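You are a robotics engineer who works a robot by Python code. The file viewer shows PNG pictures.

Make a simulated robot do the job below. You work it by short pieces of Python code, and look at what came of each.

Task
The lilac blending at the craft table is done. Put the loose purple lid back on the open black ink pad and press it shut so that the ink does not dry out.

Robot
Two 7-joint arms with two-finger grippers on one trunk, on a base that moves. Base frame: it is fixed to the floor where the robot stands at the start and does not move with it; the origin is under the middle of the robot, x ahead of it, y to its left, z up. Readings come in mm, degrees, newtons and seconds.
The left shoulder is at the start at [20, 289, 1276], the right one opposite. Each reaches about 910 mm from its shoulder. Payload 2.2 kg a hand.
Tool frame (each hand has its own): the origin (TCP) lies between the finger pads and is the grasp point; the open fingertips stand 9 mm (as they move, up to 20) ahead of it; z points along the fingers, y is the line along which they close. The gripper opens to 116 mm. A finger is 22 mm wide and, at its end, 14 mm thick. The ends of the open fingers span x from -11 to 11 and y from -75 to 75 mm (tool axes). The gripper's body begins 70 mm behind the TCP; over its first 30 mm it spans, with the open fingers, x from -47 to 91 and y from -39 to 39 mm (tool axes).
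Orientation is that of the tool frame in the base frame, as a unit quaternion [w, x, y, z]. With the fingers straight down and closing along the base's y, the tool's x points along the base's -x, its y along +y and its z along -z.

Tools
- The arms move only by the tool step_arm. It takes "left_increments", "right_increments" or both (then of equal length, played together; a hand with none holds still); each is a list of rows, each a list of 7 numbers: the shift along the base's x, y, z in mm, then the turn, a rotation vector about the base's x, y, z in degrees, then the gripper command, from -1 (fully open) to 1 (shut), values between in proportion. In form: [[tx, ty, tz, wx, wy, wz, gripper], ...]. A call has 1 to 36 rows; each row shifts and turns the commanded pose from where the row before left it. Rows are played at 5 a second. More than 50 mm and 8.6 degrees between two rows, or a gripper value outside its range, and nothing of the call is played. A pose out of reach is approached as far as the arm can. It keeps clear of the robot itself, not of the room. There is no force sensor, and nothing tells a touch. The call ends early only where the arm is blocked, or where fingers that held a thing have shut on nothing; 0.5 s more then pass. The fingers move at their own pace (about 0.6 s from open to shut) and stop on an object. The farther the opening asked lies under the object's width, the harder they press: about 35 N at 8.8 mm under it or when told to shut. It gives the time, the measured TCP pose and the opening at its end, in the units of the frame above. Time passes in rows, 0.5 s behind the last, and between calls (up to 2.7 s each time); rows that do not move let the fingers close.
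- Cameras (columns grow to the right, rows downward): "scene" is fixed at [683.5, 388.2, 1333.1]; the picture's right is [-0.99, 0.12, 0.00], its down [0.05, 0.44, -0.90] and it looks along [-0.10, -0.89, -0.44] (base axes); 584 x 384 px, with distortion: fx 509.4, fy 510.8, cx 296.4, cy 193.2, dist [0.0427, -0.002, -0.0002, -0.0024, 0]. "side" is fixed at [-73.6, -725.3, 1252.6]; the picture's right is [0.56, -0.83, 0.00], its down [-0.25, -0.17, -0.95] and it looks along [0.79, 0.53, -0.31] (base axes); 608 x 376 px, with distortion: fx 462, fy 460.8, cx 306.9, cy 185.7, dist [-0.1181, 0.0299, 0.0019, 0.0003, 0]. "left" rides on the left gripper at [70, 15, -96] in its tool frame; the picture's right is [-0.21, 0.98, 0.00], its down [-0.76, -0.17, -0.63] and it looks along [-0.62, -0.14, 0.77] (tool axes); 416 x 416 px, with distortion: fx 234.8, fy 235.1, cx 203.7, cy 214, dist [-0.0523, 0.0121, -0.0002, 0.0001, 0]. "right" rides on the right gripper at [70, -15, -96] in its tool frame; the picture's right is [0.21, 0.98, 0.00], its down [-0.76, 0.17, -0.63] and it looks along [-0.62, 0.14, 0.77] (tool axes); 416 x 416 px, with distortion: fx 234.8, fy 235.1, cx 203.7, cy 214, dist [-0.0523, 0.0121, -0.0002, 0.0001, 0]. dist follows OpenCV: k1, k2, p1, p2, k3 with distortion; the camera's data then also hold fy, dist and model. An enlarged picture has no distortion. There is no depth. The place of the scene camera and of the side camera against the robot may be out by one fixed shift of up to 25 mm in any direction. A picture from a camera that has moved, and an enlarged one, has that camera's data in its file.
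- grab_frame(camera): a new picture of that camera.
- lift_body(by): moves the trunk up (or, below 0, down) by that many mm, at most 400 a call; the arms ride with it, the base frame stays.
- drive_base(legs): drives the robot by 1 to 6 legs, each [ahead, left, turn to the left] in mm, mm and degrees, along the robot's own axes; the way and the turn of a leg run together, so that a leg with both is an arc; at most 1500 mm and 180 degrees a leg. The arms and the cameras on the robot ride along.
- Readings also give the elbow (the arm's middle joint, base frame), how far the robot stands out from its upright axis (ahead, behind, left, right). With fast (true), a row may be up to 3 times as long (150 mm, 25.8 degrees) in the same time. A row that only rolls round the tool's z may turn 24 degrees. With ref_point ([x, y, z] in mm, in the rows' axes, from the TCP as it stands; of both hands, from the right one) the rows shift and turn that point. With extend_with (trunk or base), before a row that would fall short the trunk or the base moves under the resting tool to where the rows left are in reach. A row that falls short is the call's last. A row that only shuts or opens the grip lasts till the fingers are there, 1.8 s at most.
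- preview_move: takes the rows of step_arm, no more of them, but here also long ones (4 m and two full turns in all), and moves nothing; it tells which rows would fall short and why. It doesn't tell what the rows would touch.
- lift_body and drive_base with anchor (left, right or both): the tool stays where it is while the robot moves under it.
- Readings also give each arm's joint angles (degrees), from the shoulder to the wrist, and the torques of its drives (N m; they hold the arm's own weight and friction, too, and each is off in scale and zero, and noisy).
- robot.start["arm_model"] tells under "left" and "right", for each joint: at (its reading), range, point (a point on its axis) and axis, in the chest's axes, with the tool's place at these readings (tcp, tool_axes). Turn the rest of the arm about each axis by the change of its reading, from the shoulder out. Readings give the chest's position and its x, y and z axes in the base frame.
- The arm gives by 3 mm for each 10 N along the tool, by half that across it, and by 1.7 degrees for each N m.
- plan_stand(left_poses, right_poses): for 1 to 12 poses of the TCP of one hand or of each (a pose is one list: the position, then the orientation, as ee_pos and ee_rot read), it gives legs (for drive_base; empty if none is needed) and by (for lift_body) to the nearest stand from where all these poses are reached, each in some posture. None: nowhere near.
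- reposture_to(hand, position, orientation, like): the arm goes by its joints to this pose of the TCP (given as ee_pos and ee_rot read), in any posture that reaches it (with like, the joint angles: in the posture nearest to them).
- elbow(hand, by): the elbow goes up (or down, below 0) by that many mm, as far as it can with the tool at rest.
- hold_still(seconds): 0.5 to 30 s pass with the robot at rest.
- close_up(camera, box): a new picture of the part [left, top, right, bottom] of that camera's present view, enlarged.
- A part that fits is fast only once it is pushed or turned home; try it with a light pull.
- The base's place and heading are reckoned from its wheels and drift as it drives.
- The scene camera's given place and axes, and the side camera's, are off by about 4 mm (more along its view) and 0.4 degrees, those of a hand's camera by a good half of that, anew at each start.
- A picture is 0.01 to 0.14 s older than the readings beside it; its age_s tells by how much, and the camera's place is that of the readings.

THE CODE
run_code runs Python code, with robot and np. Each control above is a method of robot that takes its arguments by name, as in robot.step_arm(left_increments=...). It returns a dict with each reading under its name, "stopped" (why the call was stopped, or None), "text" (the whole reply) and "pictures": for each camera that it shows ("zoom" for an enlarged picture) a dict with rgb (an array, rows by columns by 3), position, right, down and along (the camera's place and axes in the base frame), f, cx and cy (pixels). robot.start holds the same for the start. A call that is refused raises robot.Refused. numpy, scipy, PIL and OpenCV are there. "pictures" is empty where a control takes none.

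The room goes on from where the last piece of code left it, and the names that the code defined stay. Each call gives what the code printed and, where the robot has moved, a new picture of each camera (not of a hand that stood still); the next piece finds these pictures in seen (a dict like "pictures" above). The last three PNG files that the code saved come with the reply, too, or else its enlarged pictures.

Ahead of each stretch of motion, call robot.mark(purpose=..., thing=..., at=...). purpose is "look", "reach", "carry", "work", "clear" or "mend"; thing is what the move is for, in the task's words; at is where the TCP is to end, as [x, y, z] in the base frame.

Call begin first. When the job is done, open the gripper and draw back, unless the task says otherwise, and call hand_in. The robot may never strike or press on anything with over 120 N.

Request:
begin()

```text
The code runs in /workdir/runs/start0.
time_s: 0.0
left_ee_pos: [473.1, 26.7, 1057.4]
left_ee_rot: [-0.001, 0.0, 1.0, 0.0]
left_grip_width: 114.4
left_joint angles: [130.8, -7.2, 35.9, 95.3, -33.1, -44.0, 54.8]
left_joint torques: [20.99, 5.84, 3.96, -7.36, 0.03, 0.02, 0.16]
left_elbow: [309.2, 224.5, 1491.1]
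right_ee_pos: [336.8, -392.6, 1064.0]
right_ee_rot: [-0.001, -0.001, 1.0, 0.001]
right_grip_width: 114.3
right_joint angles: [142.2, -17.6, -32.2, 134.6, -116.1, 36.1, 103.2]
right_joint torques: [13.82, -0.91, -3.2, -2.86, -0.21, 0.11, -0.13]
right_elbow: [257.2, -194.1, 1537.2]
trunk travel left (down, up): [-419.0, 71.0]
robot x, y, heading: [-2.5, -1.8, -0.0]
stands out: [531.0, 311.0, 351.0, 468.0]
chest position: [4.9, -2.0, 1274.2]
chest axes: [[1.0, 0.0, -0.0039], [0.0, 1.0, 0.0012], [0.0039, -0.0012, 1.0]]
at 0 s; pictures: scene, right, left, side
```

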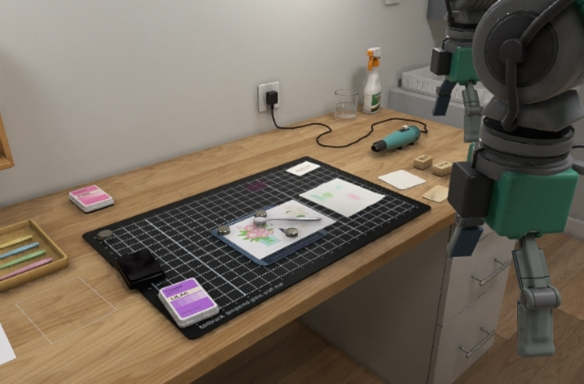

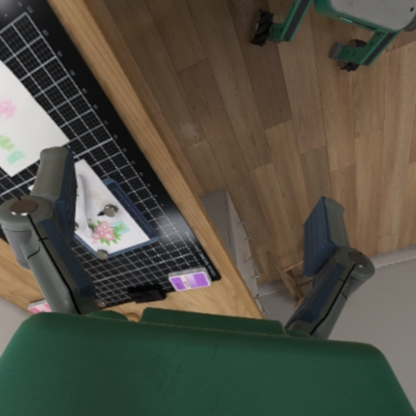

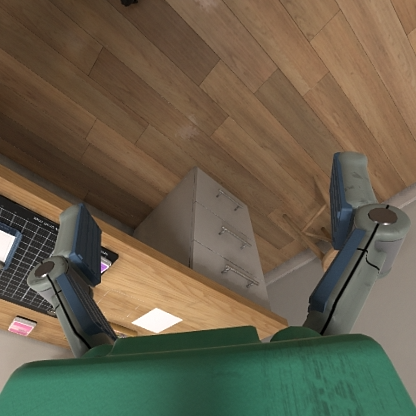

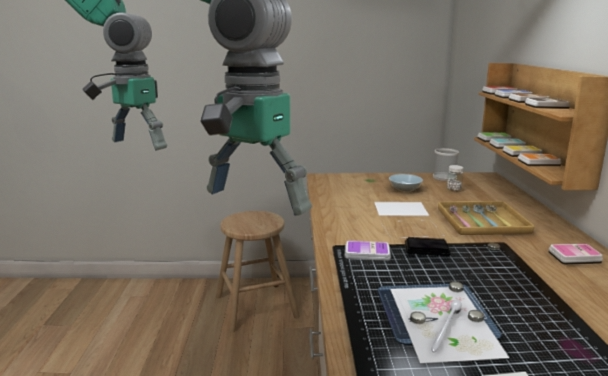

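```python
import pickle
from PIL import Image
S=robot.start
print(S.keys())
for k,p in S['pictures'].items():
    print(k,{a:(b if a!='rgb' else b.shape) for a,b in p.items()})
print(S['arm_model'])
z1=robot.close_up(camera='scene',box=[105,235,235,335])
z2=robot.close_up(camera='side',box=[335,215,465,285])
z3=robot.close_up(camera='right',box=[120,245,220,325])
for z in (z1,z2,z3):
    print({a:(b if a!='rgb' else b.shape) for a,b in z['pictures']['zoom'].items()})
```

```text
dict_keys(['stopped', 'text', 'time_s', 'left_ee_pos', 'left_ee_rot', 'left_grip_width', 'left_joint angles', 'left_joint torques', 'left_elbow', 'right_ee_pos', 'right_ee_rot', 'right_grip_width', 'right_joint angles', 'right_joint torques', 'right_elbow', 'trunk travel left (down, up)', 'robot x, y, heading', 'stands out', 'chest position', 'chest axes', 'pictures', 'arm_model'])
scene {'position': array([ 683.5,  388.2, 1333.1]), 'right': array([-0.9934,  0.115 ,  0.    ]), 'down': array([ 0.0508,  0.4387, -0.8972]), 'along': array([-0.1032, -0.8913, -0.4416]), 'f': 509.4, 'cx': 296.4, 'cy': 193.2, 'fy': 510.8, 'dist': array([ 0.0427, -0.002 , -0.0002, -0.0024,  0.    ]), 'model': 'radial', 'age_s': 0.047, 'rgb': (384, 584, 3)}
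right {'position': array([ 268.1, -408.2, 1159.9]), 'right': array([-0.2148,  0.9766,  0.0022]), 'down': array([0.7583, 0.1654, 0.6306]), 'along': array([ 0.6156,  0.1371, -0.7761]), 'f': 234.8, 'cx': 203.7, 'cy': 214.0, 'fy': 235.1, 'dist': array([-0.0523,  0.0121, -0.0002,  0.0001,  0.    ]), 'model': 'radial', 'age_s': 0.033, 'rgb': (416, 416, 3)}
left {'position': array([ 403.5,   41.8, 1152.9]), 'right': array([ 2.140e-01,  9.769e-01, -1.000e-04]), 'down': array([ 0.7566, -0.1657,  0.6325]), 'along': array([ 0.6178, -0.1355, -0.7746]), 'f': 234.8, 'cx': 203.7, 'cy': 214.0, 'fy': 235.1, 'dist': array([-0.0523,  0.0121, -0.0002,  0.0001,  0.    ]), 'model': 'radial', 'age_s': 0.042, 'rgb': (416, 416, 3)}
side {'position': array([ -73.6, -725.3, 1252.6]), 'right': array([ 0.5622, -0.827 ,  0.    ]), 'down': array([-0.2549, -0.1733, -0.9513]), 'along': array([ 0.7868,  0.5348, -0.3082]), 'f': 462.0, 'cx': 306.9, 'cy': 185.7, 'fy': 460.8, 'dist': array([-0.1181,  0.0299,  0.0019,  0.0003,  0.    ]), 'model': 'radial', 'age_s': 0.083, 'rgb': (376, 608, 3)}
{'left': {'at': [130.76, -7.18, 35.89, 95.27, -33.07, -43.98, 54.81], 'range': [[-66.0, 170.0], [-23.0, 147.0], [-147.0, 147.0], [2.0, 144.0], [-164.0, 164.0], [-115.0, 115.0], [-172.0, 172.0]], 'point': [[15.0, 217.2, 0.8], [15.0, 290.2, 0.7], [96.8, 276.6, 71.8], [302.5, 226.8, 217.1], [370.8, 160.1, 158.5], [463.4, 30.2, -5.1], [463.7, 30.1, -60.1]], 'axis': [[0.0, -1.0, 0.0012], [-0.6559, 0.0009, 0.7549], [-0.7489, 0.1241, -0.6509], [0.4609, 0.8033, -0.3772], [-0.4053, 0.5686, 0.7158], [-0.817, -0.5766, -0.0046], [-0.0068, 0.0017, 1.0]], 'slides': [False, False, False, False, False, False, False], 'tcp': [464.8, 29.8, -212.7], 'tool_axes': [[-1.0, -0.0003, -0.0068], [-0.0003, 1.0, -0.0017], [0.0068, -0.0017, -1.0]]},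 'right': {'at': [142.19, -17.58, -32.17, 134.56, -116.1, 36.06, 103.21], 'range': [[-66.0, 170.0], [-23.0, 147.0], [-147.0, 147.0], [2.0, 144.0], [-164.0, 164.0], [-115.0, 115.0], [-172.0, 172.0]], 'point': [[15.0, -214.0, 1.4], [15.0, -287.0, 1.5], [78.5, -253.9, 83.9], [250.7, -192.6, 264.1], [295.6, -258.8, 185.7], [327.5, -390.0, 1.5], [327.9, -390.1, -53.5]], 'axis': [[0.0, -1.0, 0.0012], [0.7924, -0.0008, -0.61], [0.5815, 0.3029, 0.755], [0.2659, 0.8063, -0.5283], [0.1399, -0.5745, -0.8064], [0.9735, 0.2285, 0.006], [0.0066, -0.0018, -1.0]], 'slides': [False, False, False, False, False, False, False], 'tcp': [328.9, -390.4, -206.1], 'tool_axes': [[-1.0, 0.0001, -0.0066], [0.0001, 1.0, -0.0018], [0.0066, -0.0018, -1.0]]}}
{'position': array([ 683.5,  388.2, 1333.1]), 'right': array([-0.9934,  0.115 ,  0.    ]), 'down': array([ 0.0508,  0.4387, -0.8972]), 'along': array([-0.1032, -0.8913, -0.4416]), 'f': 1972.0, 'cx': 777.2, 'cy': -160.3, 'age_s': 0.047, 'rgb': (385, 584, 3)}
{'position': array([ -73.6, -725.3, 1252.6]), 'right': array([ 0.5622, -0.827 ,  0.    ]), 'down': array([-0.2549, -0.1733, -0.9513]), 'along': array([ 0.7868,  0.5348, -0.3082]), 'f': 2114.2, 'cx': -128.8, 'cy': -110.1, 'age_s': 0.083, 'rgb': (378, 608, 3)}
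{'position': array([ 268.1, -408.2, 1159.9]), 'right': array([-0.2148,  0.9766,  0.0022]), 'down': array([0.7583, 0.1654, 0.6306]), 'along': array([ 0.6156,  0.1371, -0.7761]), 'f': 960.2, 'cx': 348.5, 'cy': -86.3, 'age_s': 0.033, 'rgb': (416, 416, 3)}
at 0 s; pictures: 002_zoom.png, 003_zoom.png, 004_zoom.png
```

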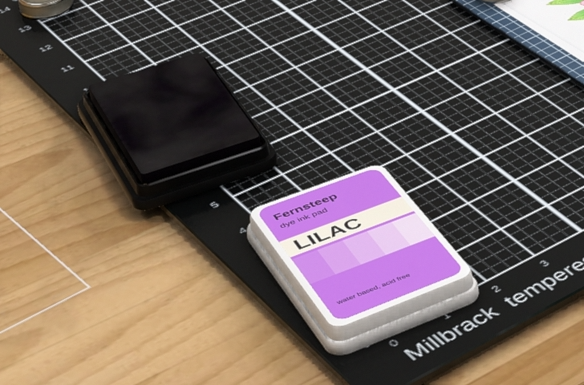

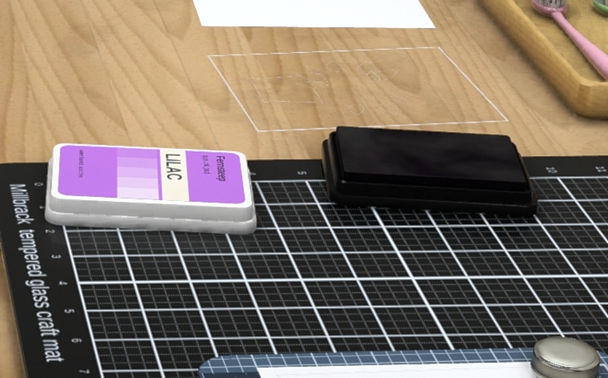

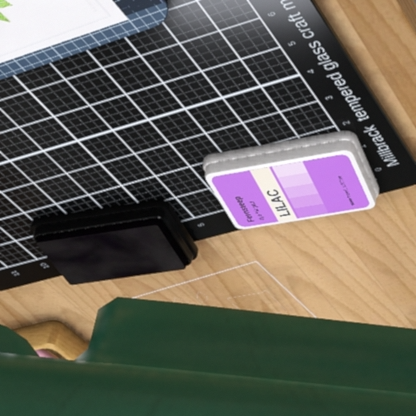

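```python
import cv2
Z={}
def zoom(name,cam,box,gamma=1.0,scale=2):
    p=robot.close_up(camera=cam,box=box)['pictures']['zoom']
    Z[name]=p
    im=p['rgb'].astype(float)/255
    im=(im**gamma*255).astype(np.uint8)
    im=cv2.resize(im,None,fx=scale,fy=scale,interpolation=cv2.INTER_CUBIC)
    Image.fromarray(im).save(name+'.png')
    print(name,p['rgb'].shape,p['f'],p['cx'],p['cy'])
    return p
zoom('sc_lid','scene',[145,270,235,330])
zoom('si_lid','side',[332,228,402,272])
zoom('r_lid','right',[160,252,220,312]);
```

```text
sc_lid (385, 584, 3) 3285.8 973.7 -491.4
si_lid (378, 608, 3) 3895.4 -206.3 -357.8
r_lid (416, 416, 3) 1604.2 302.5 -259.9
at 0 s; pictures: sc_lid.png, si_lid.png, r_lid.png
```

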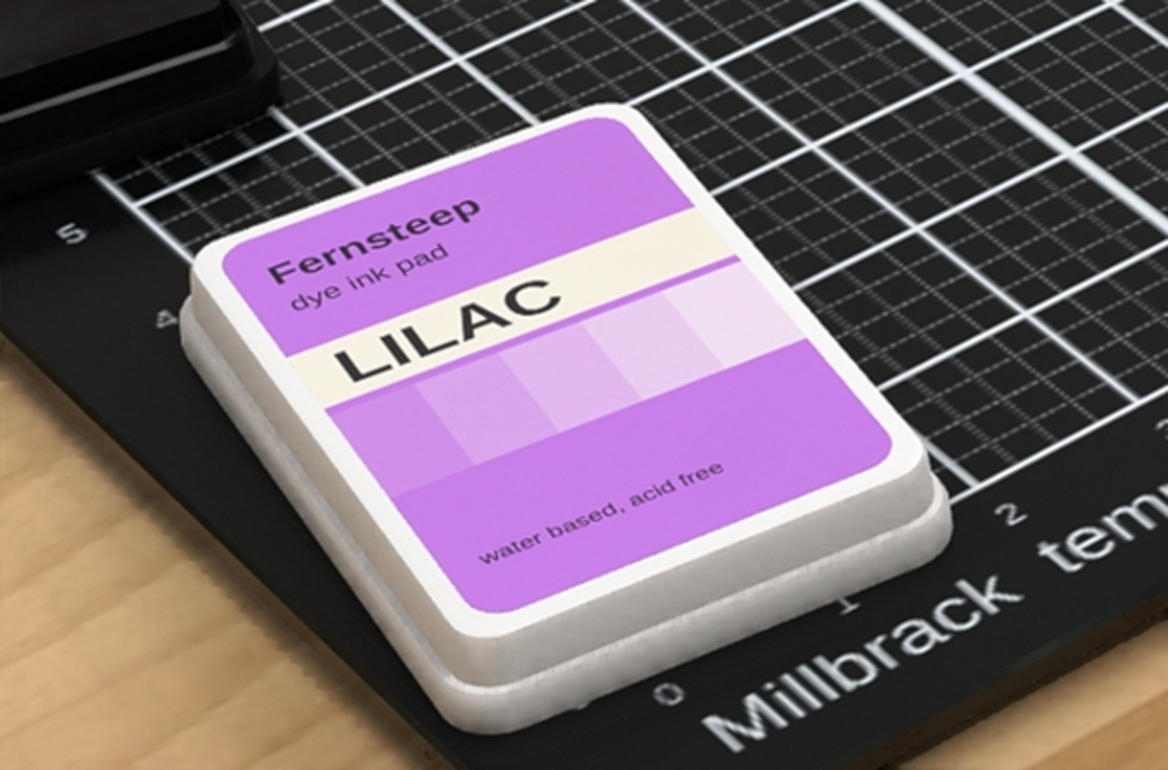

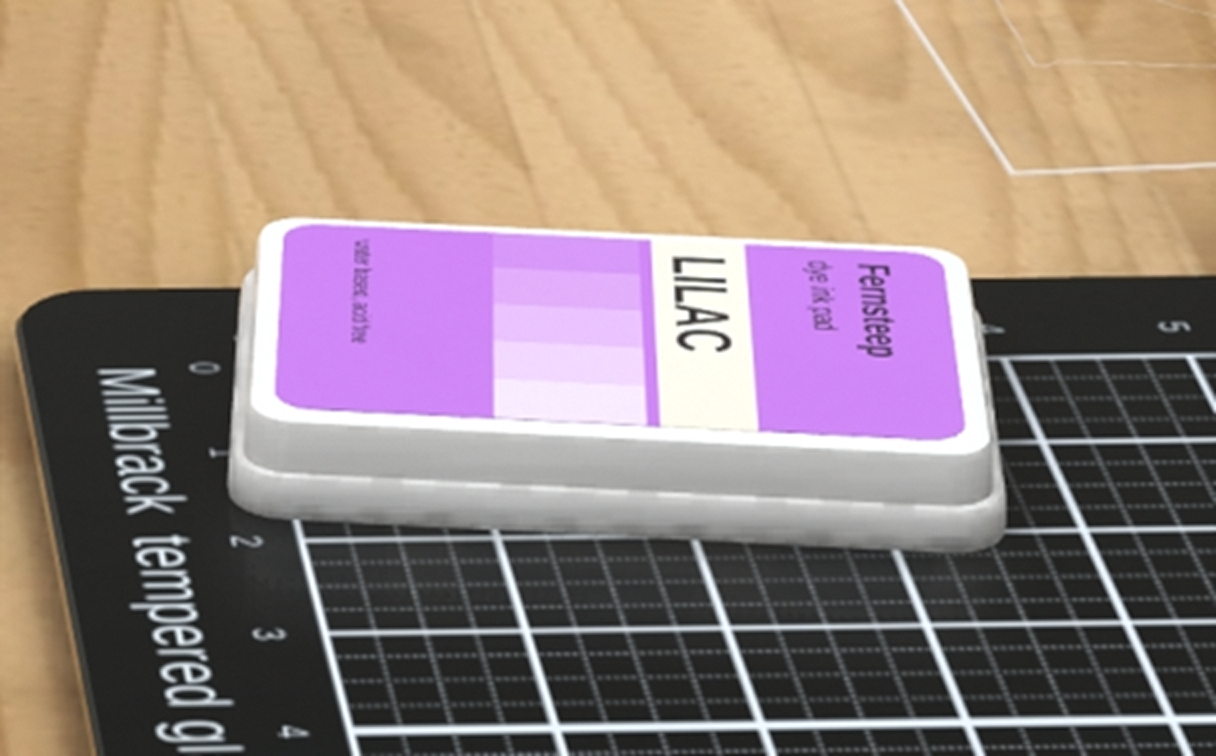

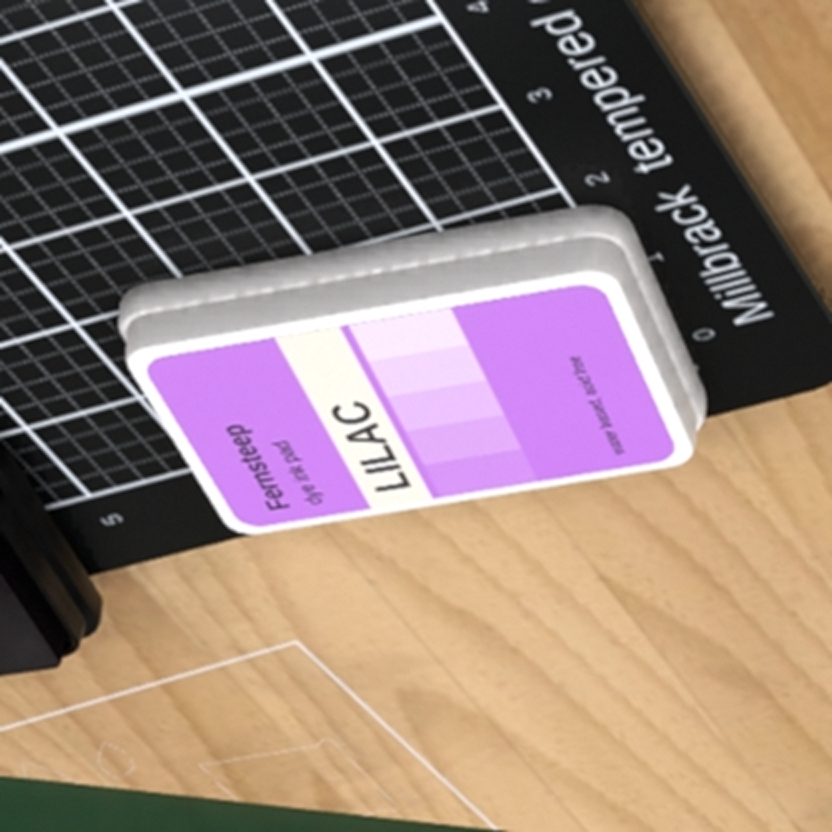

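```python
zoom('sc_pad','scene',[100,240,180,293],0.5)
zoom('si_pad','side',[392,224,462,268],0.5)
zoom('r_pad','right',[118,264,178,324],0.5);
```

```text
sc_pad (385, 584, 3) 3715.9 1423.6 -337.7
si_pad (378, 608, 3) 3865.1 -713.1 -322.7
r_pad (416, 416, 3) 1581.4 588.5 -337.6
at 0 s; pictures: sc_pad.png, si_pad.png, r_pad.png
```

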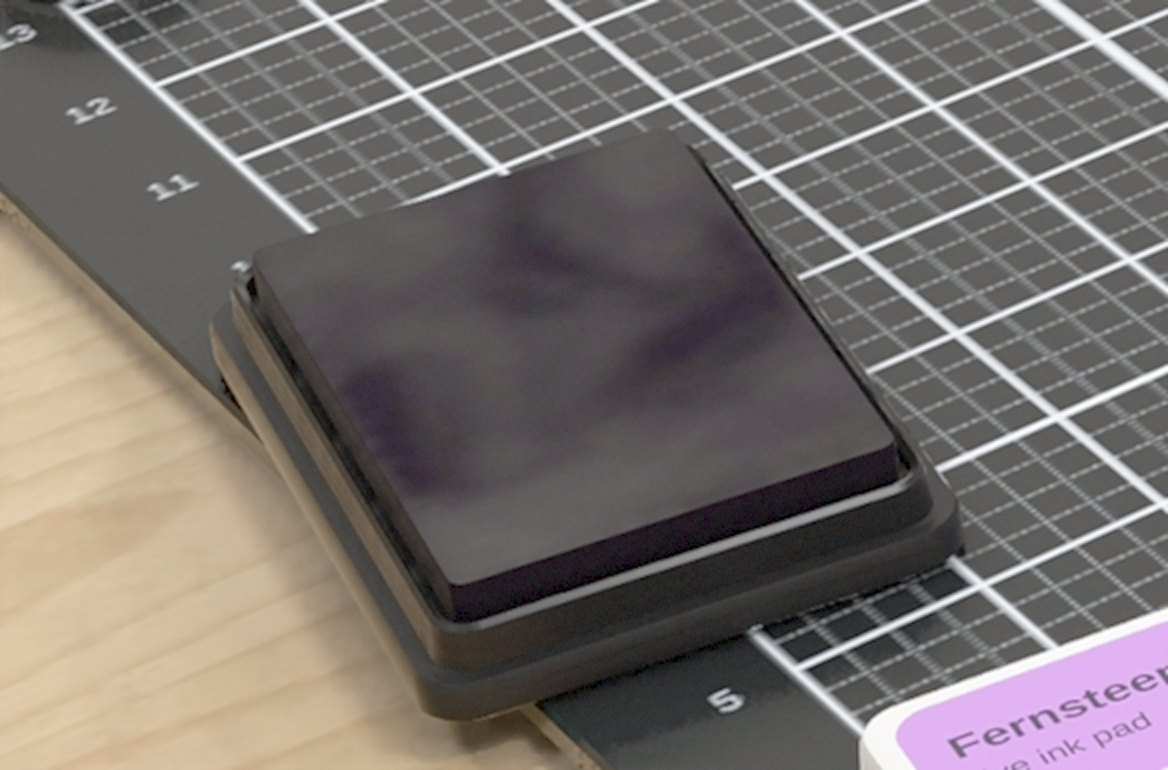

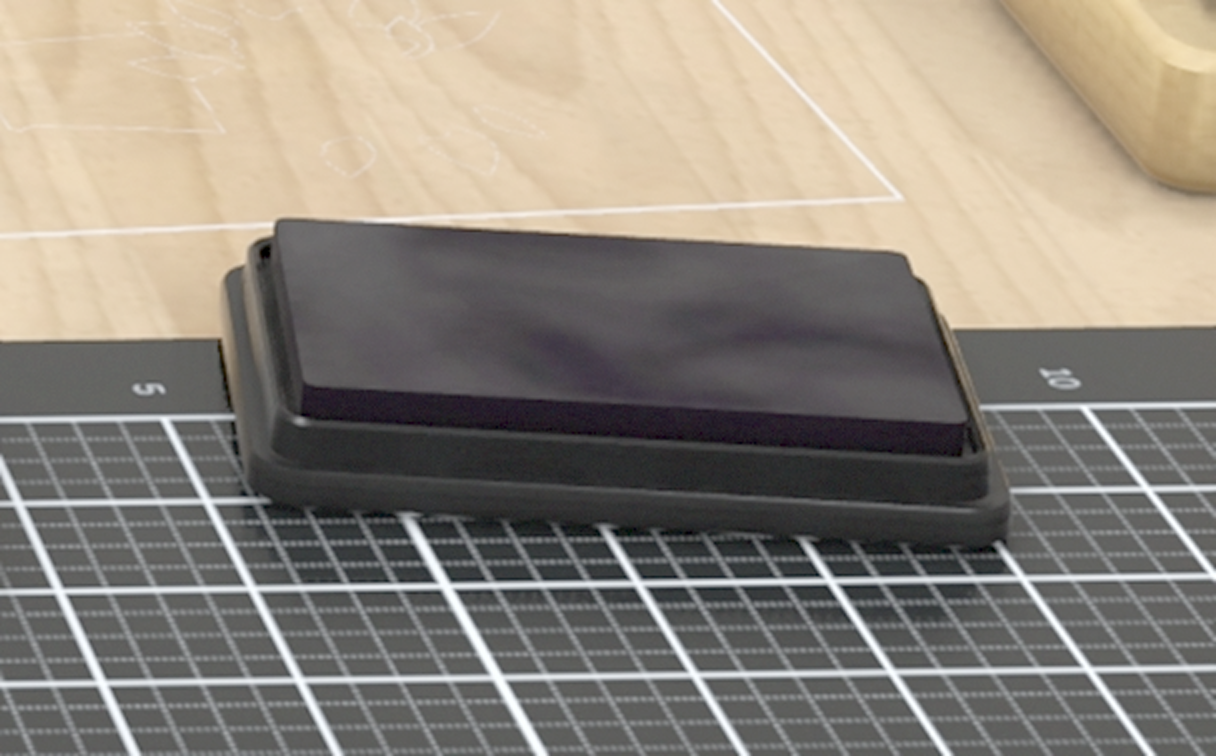

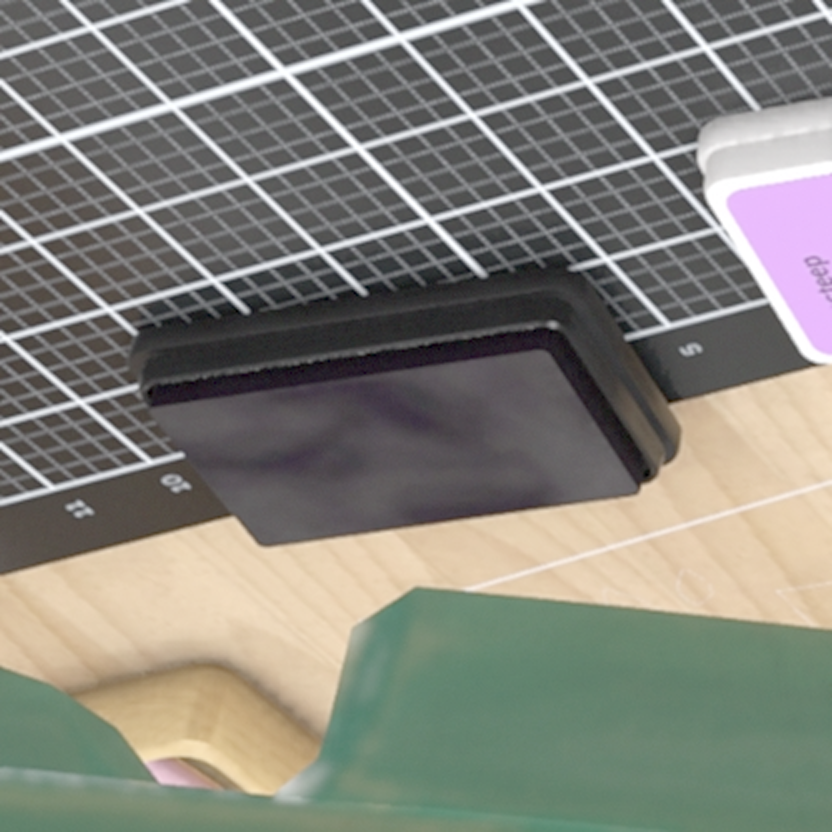

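```python
np.set_printoptions(precision=2,suppress=True)
def ray(p,uv,scale=2):
    u=(uv[0]+0.5)/scale-0.5; v=(uv[1]+0.5)/scale-0.5
    d=p['right']*(u-p['cx'])/p['f']+p['down']*(v-p['cy'])/p['f']+p['along']
    return np.array(p['position'],float),d/np.linalg.norm(d)
def tri(rs):
    A=np.zeros((3,3));b=np.zeros(3)
    for o,d in rs:
        M=np.eye(3)-np.outer(d,d);A+=M;b+=M@o
    x=np.linalg.solve(A,b)
    return x,np.array([np.linalg.norm(np.cross(x-o,d)) for o,d in rs])
L={'A':[(286,357),(745,244),(368,510)],'B':[(694,205),(758,431),(275,338)],'C':[(325,408),(651,240),(434,497)],'D':[(738,255),(660,427),(342,326)],'E':[(392,497),(493,235),(540,480)],'F':[(806,338),(494,417),(453,307)]}
P={'P1':[(455,586),(275,218),(640,492)],'P2':[(895,440),(304,385),(548,347)],'P3':[(677,125),(968,424),(152,405)],'P4':[(250,253),(907,253),(262,547)]}
for D,names in ((L,['sc_lid','si_lid','r_lid']),(P,['sc_pad','si_pad','r_pad'])):
    for k,v in D.items():
        rs=[ray(Z[n],uv) for n,uv in zip(names,v)]
        print(k,*tri(rs[:2]),*tri(rs))
```

```text
A [ 815.96 -312.7   803.96] [2.36 2.36] [ 816.01 -322.78  801.04] [ 3.28 10.93 11.57]
B [ 765.57 -339.39  803.97] [2.43 2.43] [ 764.86 -349.37  801.39] [ 3.48 10.62 11.15]
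C [ 809.89 -301.59  803.96] [2.35 2.35] [ 809.9  -311.33  800.85] [ 3.13 10.64 11.13]
D [ 759.4  -328.31  803.77] [2.19 2.19] [ 758.79 -338.1   801.17] [ 3.31 10.36 10.92]
E [ 799.71 -282.89  803.76] [2.42 2.42] [ 799.87 -292.45  800.64] [ 2.94 10.54 10.94]
F [ 749.75 -309.37  803.88] [2.22 2.22] [ 749.21 -319.18  801.05] [ 3.2  10.44 10.92]
P1 [ 881.38 -365.63  806.36] [2.41 2.41] [ 881.31 -375.56  803.48] [ 3.62 10.79 11.58]
P2 [ 832.78 -389.87  806.53] [2.59 2.59] [ 831.99 -399.58  803.96] [ 3.81 10.46 11.1 ]
P3 [ 870.05 -466.74  806.58] [2.24 2.24] [ 868.87 -475.8   804.49] [ 4.    9.64 10.67]
P4 [ 919.83 -442.33  806.21] [2.35 2.35] [ 919.34 -451.77  803.84] [ 3.91 10.17 11.24]
at 0 s; pictures: none, as the robot has not moved
```

```python
G={(0,5):[(134,206),(1190,355),(88,495)],(2,0):[(977,487),(304,542),(562,190)],(3,0):[(1137,401),(328,634),(501,105)]}
GP={}
for k,v in G.items():
    rs=[ray(Z[n],uv) for n,uv in zip(['sc_lid','si_lid','r_lid'],v)]
    GP[k]=tri(rs[:2])[0]
    print(k,*tri(rs[:2]))
print(np.linalg.norm(GP[(0,5)]-GP[(3,0)])/np.hypot(5,3))
zoom('sc_mat','scene',[80,130,435,345])
zoom('si_mat','side',[330,215,608,376])
zoom('r_mat','right',[0,90,230,320])
from scipy.spatial.transform import Rotation as R
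def q2R(q): return R.from_quat([q[1],q[2],q[3],q[0]])
def R2q(r):
    q=r.as_quat(); return [q[3],q[0],q[1],q[2]]
Rdown=q2R([0,0,1,0])
def Ryaw(a): return R.from_euler('z',a,degrees=True)*Rdown
poses=[[785,-335,810]+R2q(Ryaw(-61.5)),[785,-335,900]+R2q(Ryaw(-61.5)),[878,-440,800]+R2q(Ryaw(-63.7)),[878,-440,920]+R2q(Ryaw(-63.7))]
print(robot.plan_stand(right_poses=poses)['text'])
print(robot.plan_stand(left_poses=poses)['text'])
```

```text
(0, 5) [ 843.6  -366.21  790.83] [2.27 2.27]
(2, 0) [ 728.43 -293.7   790.38] [2.21 2.21]
(3, 0) [ 707.91 -308.67  790.57] [2.25 2.25]
25.276758618444035
sc_mat (385, 584, 3) 844.0 354.6 119.7
si_mat (378, 608, 3) 940.7 -47.2 -43.6
r_mat (416, 416, 3) 407.0 369.4 224.2
legs: [[375.0, -75.0, 0.0]]
by: 0.0
legs: [[450.0, -300.0, 0.0], [0.0, 0.0, -15.0]]
by: -100.0
at 0 s; pictures: scene, side, sc_mat.png, si_mat.png, r_mat.png
```

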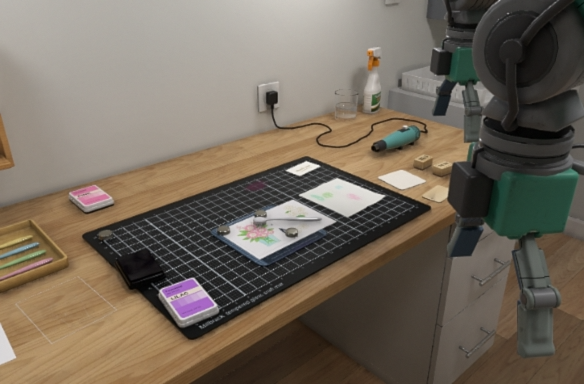

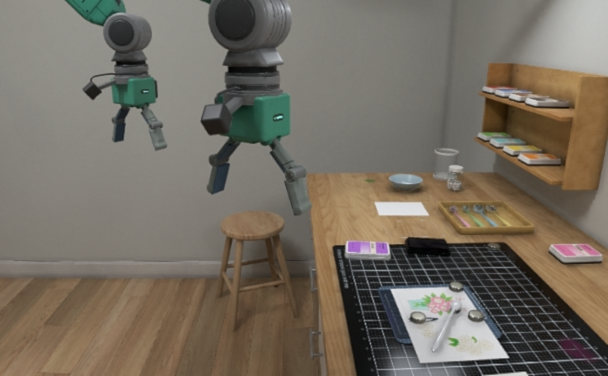

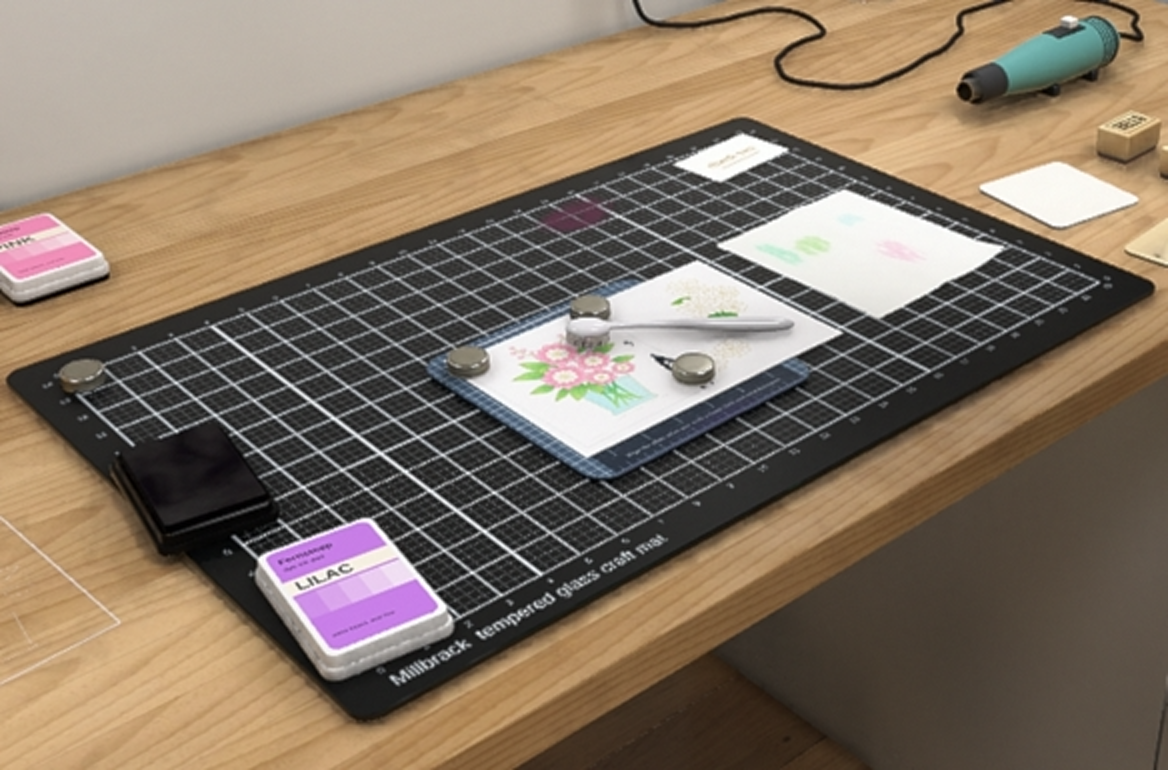

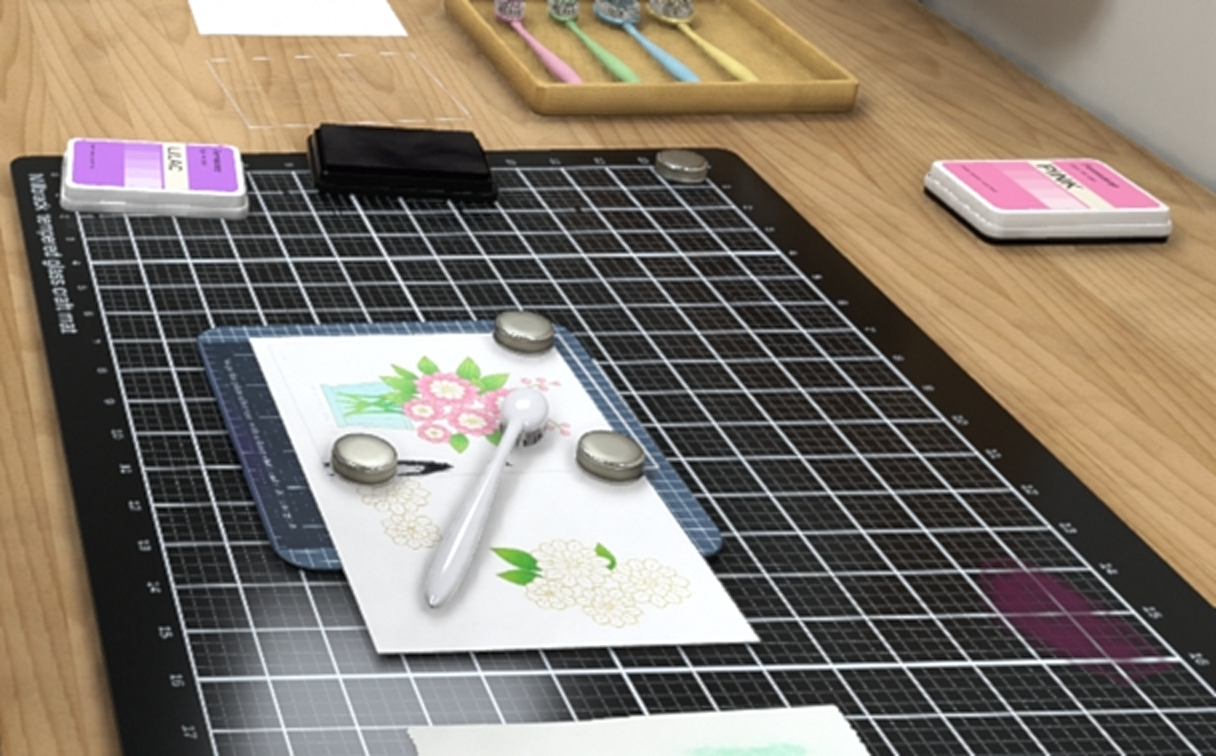

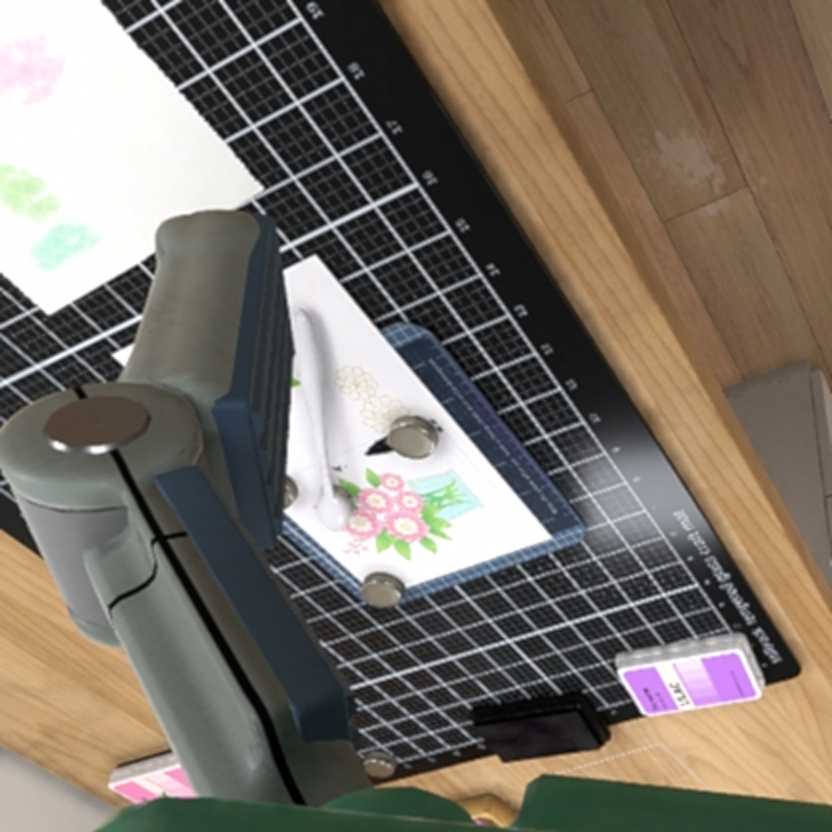

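```python
from scipy.optimize import least_squares
from scipy.ndimage import map_coordinates
s=25.4
def camR(p):
    M=np.array([p['right'],p['down'],p['along']],float).T
    U,_,Vt=np.linalg.svd(M); return U@Vt
def proj(p,X,pose=None):
    Rc,t=(camR(p),np.array(p['position'],float)) if pose is None else pose
    Y=(np.asarray(X,float)-t)@Rc
    x=Y[...,0]/Y[...,2];y=Y[...,1]/Y[...,2]
    if 'dist' in p:
        k1,k2,p1,p2,k3=p['dist'];r2=x*x+y*y;k=1+k1*r2+k2*r2*r2
        x,y=x*k+2*p1*x*y+p2*(r2+2*x*x),y*k+p1*(r2+2*y*y)+2*p2*x*y
    return np.stack([p['f']*x+p['cx'],p.get('fy',p['f'])*y+p['cy']],-1)
def Rz(a): return R.from_euler('z',a,degrees=True).as_matrix()
# initial mat frame (fixed-camera frame)
def f(x): return np.concatenate([Rz(x[3])@np.array([-k[0]*s,-k[1]*s,0])+x[:3]-v for k,v in GP.items()])
m0=least_squares(f,[770,-260,790,35]).x;print(m0)
def tomat(p,m): return (Rz(m[3]).T@camR(p),Rz(m[3]).T@(np.array(p['position'])-m[:3]))
def detect(p,pose,search=6,thr=0.6,res=0.25):
    g=p['rgb'].astype(np.float32).mean(2);H,W=g.shape
    h=5.0
    a=np.arange(-h,h+1e-6,res);T=np.maximum(np.exp(-a[None]**2/(2*0.6**2)),np.exp(-a[:,None]**2/(2*0.6**2))).astype(np.float32)
    b=np.arange(-h-search,h+search+1e-6,res);bx,by=np.meshgrid(b,b)
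    out=[]
    for i in range(1,22):
        for j in range(1,14):
            X=np.array([-i*s,-j*s,0.])
            Y=(X-pose[1])@pose[0]
            if Y[2]<20 or np.hypot(Y[0],Y[1])/Y[2]>1.4: continue
            uv=proj(p,np.stack([bx+X[0],by+X[1],0*bx],-1),pose)
            if uv[...,0].min()<0 or uv[...,1].min()<0 or uv[...,0].max()>W-1 or uv[...,1].max()>H-1: continue
            pat=cv2.remap(g,uv[...,0].astype(np.float32),uv[...,1].astype(np.float32),cv2.INTER_CUBIC)
            if np.median(pat)>110: continue
            c=cv2.matchTemplate(pat,T,cv2.TM_CCOEFF_NORMED)
            r,q=np.unravel_index(c.argmax(),c.shape)
            if c[r,q]<thr or min(r,q)<1 or max(r,q)>c.shape[0]-2: continue
            dq=0.5*(c[r,q-1]-c[r,q+1])/(c[r,q-1]-2*c[r,q]+c[r,q+1]);dr=0.5*(c[r-1,q]-c[r+1,q])/(c[r-1,q]-2*c[r,q]+c[r+1,q])
            Xd=X+np.array([(q+dq)*res-search,(r+dr)*res-search,0])
            out.append((X,proj(p,Xd,pose)))
    return out
def fitpose(obs,pose):
    # obs: list of (p,X,uv)
    def ps(x): return (R.from_rotvec(x[:3]/1000).as_matrix()@pose[0],pose[1]+x[3:])
    def f(x):
        return np.concatenate([((proj(p,X,ps(x))-uv)/p['f']*np.linalg.norm(X-pose[1],axis=1)[:,None]).ravel() for p,X,uv in obs])
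    r=least_squares(f,np.zeros(6),loss='soft_l1',f_scale=0.3)
    r=least_squares(f,r.x,loss='cauchy',f_scale=0.2)
    return ps(r.x),np.median(np.abs(r.fun)),len(r.fun)//2
def calib(pics,pose,searches=(8,3,2)):
    for se in searches:
        obs=[]
        for p in pics:
            o=detect(p,pose,se)
            if o: obs.append((p,np.array([a for a,b in o]),np.array([b for a,b in o])))
        pose,e,n=fitpose(obs,pose)
    print('med err mm',e,'n',n)
    return pose
PO={}
PO['scene']=calib([Z['sc_mat'],Z['sc_lid'],Z['sc_pad']],tomat(Z['sc_mat'],m0))
PO['side']=calib([Z['si_mat'],Z['si_lid'],Z['si_pad']],tomat(Z['si_mat'],m0))
def matframe(p,pose):
    Rm=camR(p)@pose[0].T
    return np.array(p['position'])-Rm@pose[1],R.from_matrix(Rm).as_euler('ZYX',degrees=True)
print(matframe(Z['sc_mat'],PO['scene']),matframe(Z['si_mat'],PO['side']))
# right camera: init
def onz(r,z): return r[0]+r[1]*(z-r[0][2])/r[1][2]
for z in (780,790,800):
    a=onz(ray(Z['r_lid'],(562,190)),z);b=onz(ray(Z['r_mat'],(417,184)),z);print(z,a,np.linalg.norm(a-b)/14)
```

```text
[ 769.31 -263.72  790.59   36.03]
med err mm 0.06048576206687442 n 175
med err mm 0.08139869080253495 n 161
(array([ 771.18, -265.12,  791.97]), array([35.87,  0.02, -0.15])) (array([ 768.01, -262.08,  789.25]), array([36.  ,  0.01,  0.07]))
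780 [ 737.16 -312.48  780.  ] 25.906604214654383
790 [ 724.81 -315.    790.  ] 25.224672016321797
800 [ 712.47 -317.52  800.  ] 24.542739817989233
at 0 s; pictures: none, as the robot has not moved
```

```python
m1=m0+np.array([-0.5,-20.5,-3,0])
PO['right0']=calib([Z['r_mat'],Z['r_lid'],Z['r_pad']],tomat(Z['r_mat'],m1))
print(matframe(Z['r_mat'],PO['right0']))
def raym(p,pose,uv,scale=2):
    u=(uv[0]+0.5)/scale-0.5; v=(uv[1]+0.5)/scale-0.5
    d=pose[0]@np.array([(u-p['cx'])/p['f'],(v-p['cy'])/p['f'],1])
    return pose[1],d/np.linalg.norm(d)
PT={}
for D,names in ((L,['sc_lid','si_lid','r_lid']),(P,['sc_pad','si_pad','r_pad'])):
    for k,v in D.items():
        rs=[raym(Z[n],PO[c],uv) for n,c,uv in zip(names,['scene','side','right0'],v)]
        PT[k]=tri(rs)[0]
        print(k,*tri(rs))
print(np.mean([PT[k] for k in P],0))
zoom('si_pink','side',[540,232,608,275],0.7)
zoom('sc_pink','scene',[60,177,124,219],0.7)
zoom('r_base','right',[226,0,416,190],0.7);
```

```text
med err mm 0.1064342465022409 n 110
(array([ 769.57, -284.95,  786.43]), array([35.97, -0.03,  0.11]))
A [  8.75 -67.36  13.25] [0.45 0.29 0.58]
B [-47.59 -59.1   13.22] [0.22 0.44 0.48]
C [ 10.45 -54.45  13.15] [0.23 0.54 0.53]
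D [-45.95 -46.35  13.11] [0.42 0.7  0.68]
E [ 13.28 -33.21  13.1 ] [0.22 0.68 0.71]
F [-42.71 -25.32  13.16] [0.29 0.64 0.59]
P1 [  30.64 -148.62   15.37] [0.29 0.31 0.31]
P2 [ -22.81 -139.4    15.52] [0.22 0.49 0.58]
P3 [ -37.45 -223.38   15.54] [0.45 1.   1.  ]
P4 [  17.01 -233.17   15.25] [0.47 0.66 0.69]
[  -3.15 -186.14   15.42]
si_pink (378, 608, 3) 3642.2 -1894.6 -369.2
sc_pink (385, 584, 3) 4713.1 2164.0 148.5
r_base (416, 416, 3) 483.0 -46.1 465.1
at 0 s; pictures: si_pink.png, sc_pink.png, r_base.png
```

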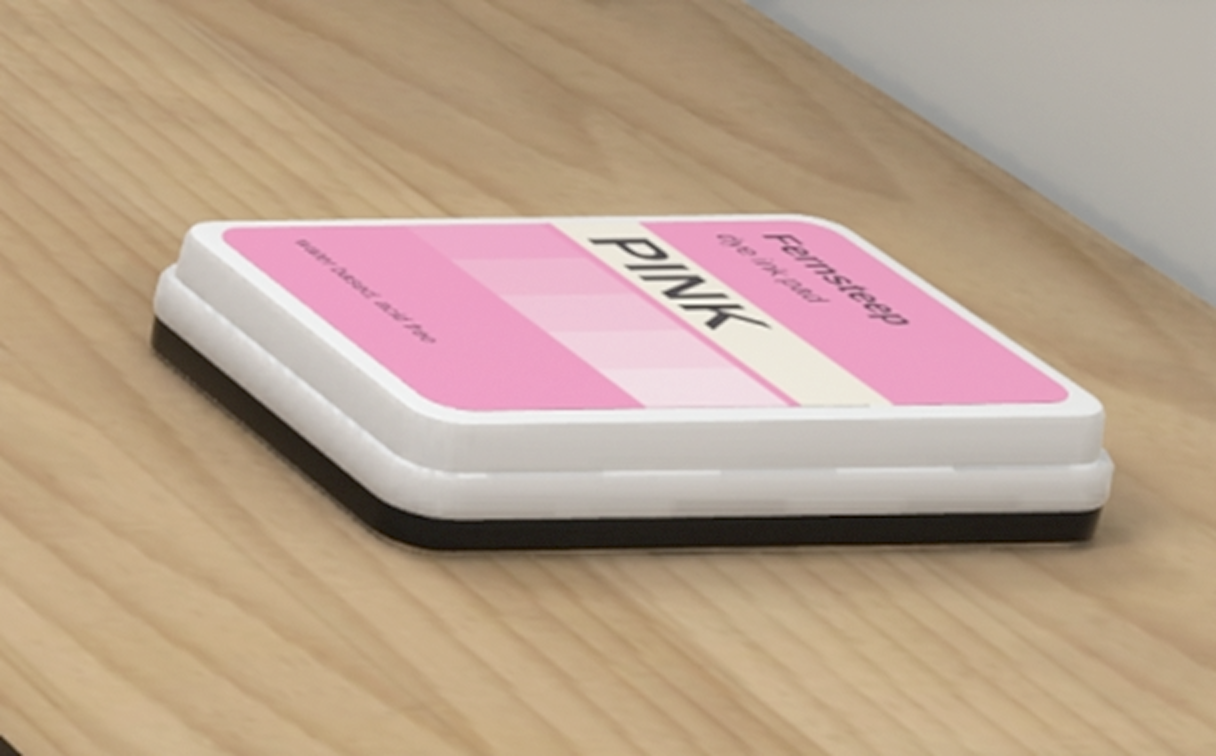

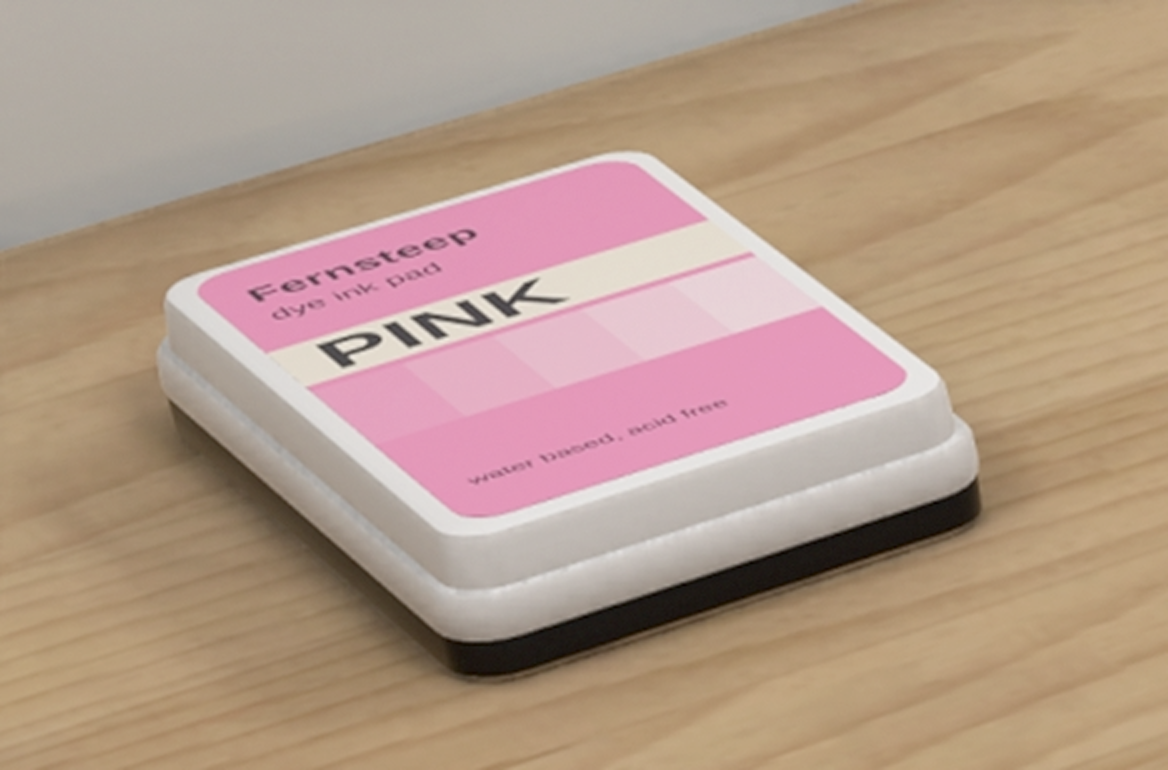

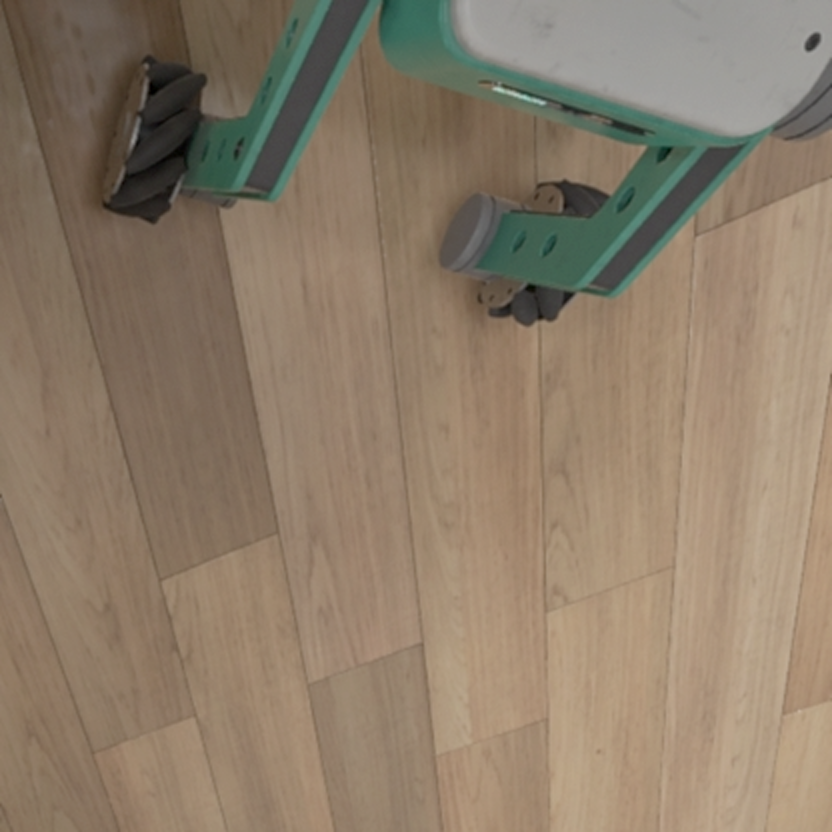

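```python
sets={'scene':['sc_mat','sc_lid','sc_pad'],'side':['si_mat','si_lid','si_pad'],'right0':['r_mat','r_lid','r_pad']}
OB={c:[(Z[n],)+tuple(np.array(v) for v in zip(*detect(Z[n],PO[c],2))) for n in ns] for c,ns in sets.items()}
def f(x):
    out=[]
    for k,c in enumerate(sets):
        y=x[3+6*k:9+6*k];pose=(R.from_rotvec(y[:3]/1000).as_matrix()@PO[c][0],PO[c][1]+y[3:])
        for p,X,uv in OB[c]:
            out.append(((proj(p,X*[1,1+x[0]/100,1],pose)+x[1:3]-uv)/p['f']*np.linalg.norm(X-PO[c][1],axis=1)[:,None]).ravel())
    return np.concatenate(out)
r=least_squares(f,np.zeros(21),loss='cauchy',f_scale=0.15);print(r.x,np.median(abs(r.fun)),np.median(abs(f(np.zeros(21)))))
def rayd(p,uv):
    K=np.array([[p['f'],0,p['cx']],[0,p['fy'],p['cy']],[0,0,1]])
    x=cv2.undistortPoints(np.array([[uv]],float),K,p['dist'])[0,0]
    d=camR(p)@np.array([x[0],x[1],1]);return np.array(p['position']),d/np.linalg.norm(d)
pl=S['pictures']['left'];pr=S['pictures']['right'];ps=S['pictures']['scene']
M0=np.array([769.57,-284.95,786.43,35.97])
def tm(x): return Rz(M0[3]).T@(x-M0[:3])
for n,x in [('wheel FR front',onz(ray(Z['r_base'],(105,210)),75)),('wheel FR rear',onz(ray(Z['r_base'],(147,57)),75)),('cab L floor corner',onz(rayd(pl,(196,166)),0)),('cab L 2',onz(rayd(pl,(247,205)),0)),('cab L from right',onz(rayd(pr,(226,190)),0)),('table edge',onz(rayd(pr,(200,200)),782)),('table edge',onz(rayd(pr,(120,20)),782)),('cab R',onz(rayd(ps,(302,318)),0)),('cab R',onz(rayd(ps,(385,383)),0)),('robot',np.zeros(3)),('stand',np.array([375,-75,0]))]:
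    print(n,x,tm(x))
for dz in (0,):
  for ex in (0,40):
    poses=[[785,-335,810]+R2q(Ryaw(-61.5)),[785,-335,900]+R2q(Ryaw(-61.5)),[878+ex,-440,790]+R2q(Ryaw(-63.7)),[878+ex,-440,920]+R2q(Ryaw(-63.7))]
    print(robot.plan_stand(right_poses=poses)['text'])
```

```text
[-0.   -0.4  -0.39 -0.57  0.2   0.41 -0.    0.01 -0.13 -0.18 -0.22  0.17
 -0.02  0.26  0.05  0.29  0.36 -0.52 -0.16 -0.29 -0.12] 0.05219763468158904 0.0750095206988012
wheel FR front [ 273.43 -223.14   75.  ] [-365.24  341.44 -711.43]
wheel FR rear [ 168.69 -223.75   75.  ] [-450.36  402.46 -711.43]
cab L floor corner [ 985.04 -128.68    0.  ] [ 266.17   -0.08 -786.43]
cab L 2 [1310.33  115.91    0.  ] [ 673.1     6.8  -786.43]
cab L from right [ 982.6  -114.12    0.  ] [ 272.75   13.13 -786.43]
table edge [ 534.57 -356.25  782.  ] [-232.06   80.33   -4.43]
table edge [ 281.31 -513.16  782.  ] [-529.2   102.09   -4.43]
cab R [  477.89 -1192.71     0.  ] [-769.25 -563.35 -786.43]
cab R [ 241.06 -835.03    0.  ] [-750.84 -134.77 -786.43]
robot [0. 0. 0.] [-455.46  682.63 -786.43]
stand [375 -75   0] [-196.02  401.67 -786.43]
legs: [[375.0, -75.0, 0.0]]
by: 0.0
legs: [[375.0, -75.0, 0.0]]
by: -100.0
at 0 s; pictures: scene, side
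```

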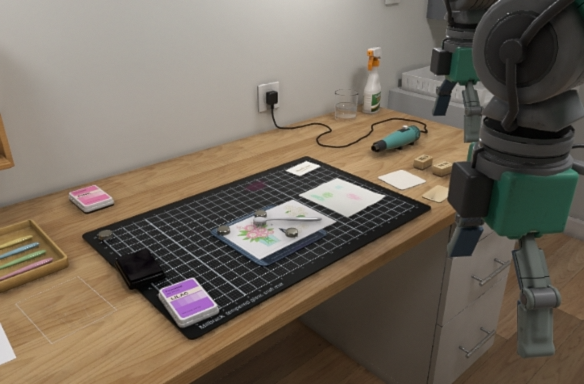

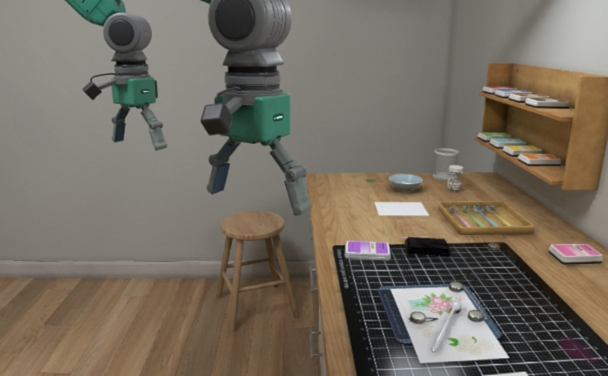

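```python
_proj=proj
def proj(p,X,pose=None): return _proj(p,X,pose)-0.5
def raym(p,pose,uv,scale=2):
    u=(uv[0]+0.5)/scale; v=(uv[1]+0.5)/scale
    d=pose[0]@np.array([(u-p['cx'])/p['f'],(v-p['cy'])/p['f'],1])
    return pose[1],d/np.linalg.norm(d)
for c,ns in sets.items():
    PO[c]=calib([Z[n] for n in ns],PO[c],(2,2));print(c,matframe(Z[ns[0]],PO[c]))
for D,names in ((L,['sc_lid','si_lid','r_lid']),(P,['sc_pad','si_pad','r_pad'])):
    for k,v in D.items():
        rs=[raym(Z[n],PO[c],uv) for n,c,uv in zip(names,['scene','side','right0'],v)]
        PT[k]=tri(rs)[0]
        print(k,*tri(rs))
def rect(p,pose,c,ang,z,hw=45,hl=60,res=0.15,gamma=1):
    a=np.arange(-hw,hw+1e-6,res);b=np.arange(-hl,hl+1e-6,res);x,y=np.meshgrid(a,-b)
    X=np.stack([x,y,0*x+z],-1)@Rz(ang).T+[c[0],c[1],0]
    uv=proj(p,X,pose).astype(np.float32)
    im=cv2.remap(p['rgb'],uv[...,0],uv[...,1],cv2.INTER_CUBIC)
    return ((im/255.)**gamma*255).astype(np.uint8)
ims=[rect(Z[n],PO[c],(-16.7,-42.5),-8.2,13.2) for n,c in zip(['sc_lid','si_lid','r_lid'],sets)]
for im in ims:
    d=im.astype(float);m=((d[...,2]-d[...,1])>55).astype(np.uint8)
    pts=np.argwhere(m)[:,::-1].astype(np.float32)
    (cx,cy),(w,h),a=cv2.minAreaRect(pts);print(cx*.15-45,60-cy*.15,w*.15,h*.15,a)
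Image.fromarray(np.hstack(ims)).save('rl.png')
ims=[rect(Z[n],PO[c],(-3.15,-186.1),-9.6,15.4,gamma=0.5) for n,c in zip(['sc_pad','si_pad','r_pad'],sets)]
Image.fromarray(np.hstack(ims)).save('rp.png')
```

```text
med err mm 0.04400038263437103 n 175
scene (array([ 770.77, -264.73,  791.7 ]), array([35.83,  0.  , -0.11]))
med err mm 0.06605832152367083 n 160
side (array([ 768.16, -262.51,  788.89]), array([35.99,  0.02,  0.08]))
med err mm 0.0722729469599526 n 110
right0 (array([ 769.71, -284.24,  786.82]), array([36.01, -0.06,  0.08]))
A [  8.68 -67.49  13.34] [0.15 0.27 0.39]
B [-47.67 -59.22  13.33] [0.18 0.13 0.05]
C [ 10.37 -54.58  13.24] [0.14 0.09 0.23]
D [-46.03 -46.47  13.22] [0.07 0.23 0.22]
E [ 13.21 -33.34  13.18] [0.2  0.21 0.27]
F [-42.8  -25.44  13.26] [0.1  0.19 0.27]
P1 [  30.59 -148.76   15.45] [0.1  0.23 0.28]
P2 [ -22.86 -139.54   15.62] [0.48 0.01 0.49]
P3 [ -37.5  -223.52   15.64] [0.22 0.59 0.73]
P4 [  16.97 -233.32   15.33] [0.05 0.21 0.2 ]
0.11407012939452699 -3.0732788085937486 89.11688232421875 57.04665985107422 89.79824829101562
0.2973999023437486 -2.9104202270507784 89.02023925781249 57.32359313964844 89.75773620605469
0.02725982666015625 -3.0755538940429688 89.12415161132812 57.16793975830078 89.8386001586914
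at 0 s; pictures: rl.png, rp.png
```

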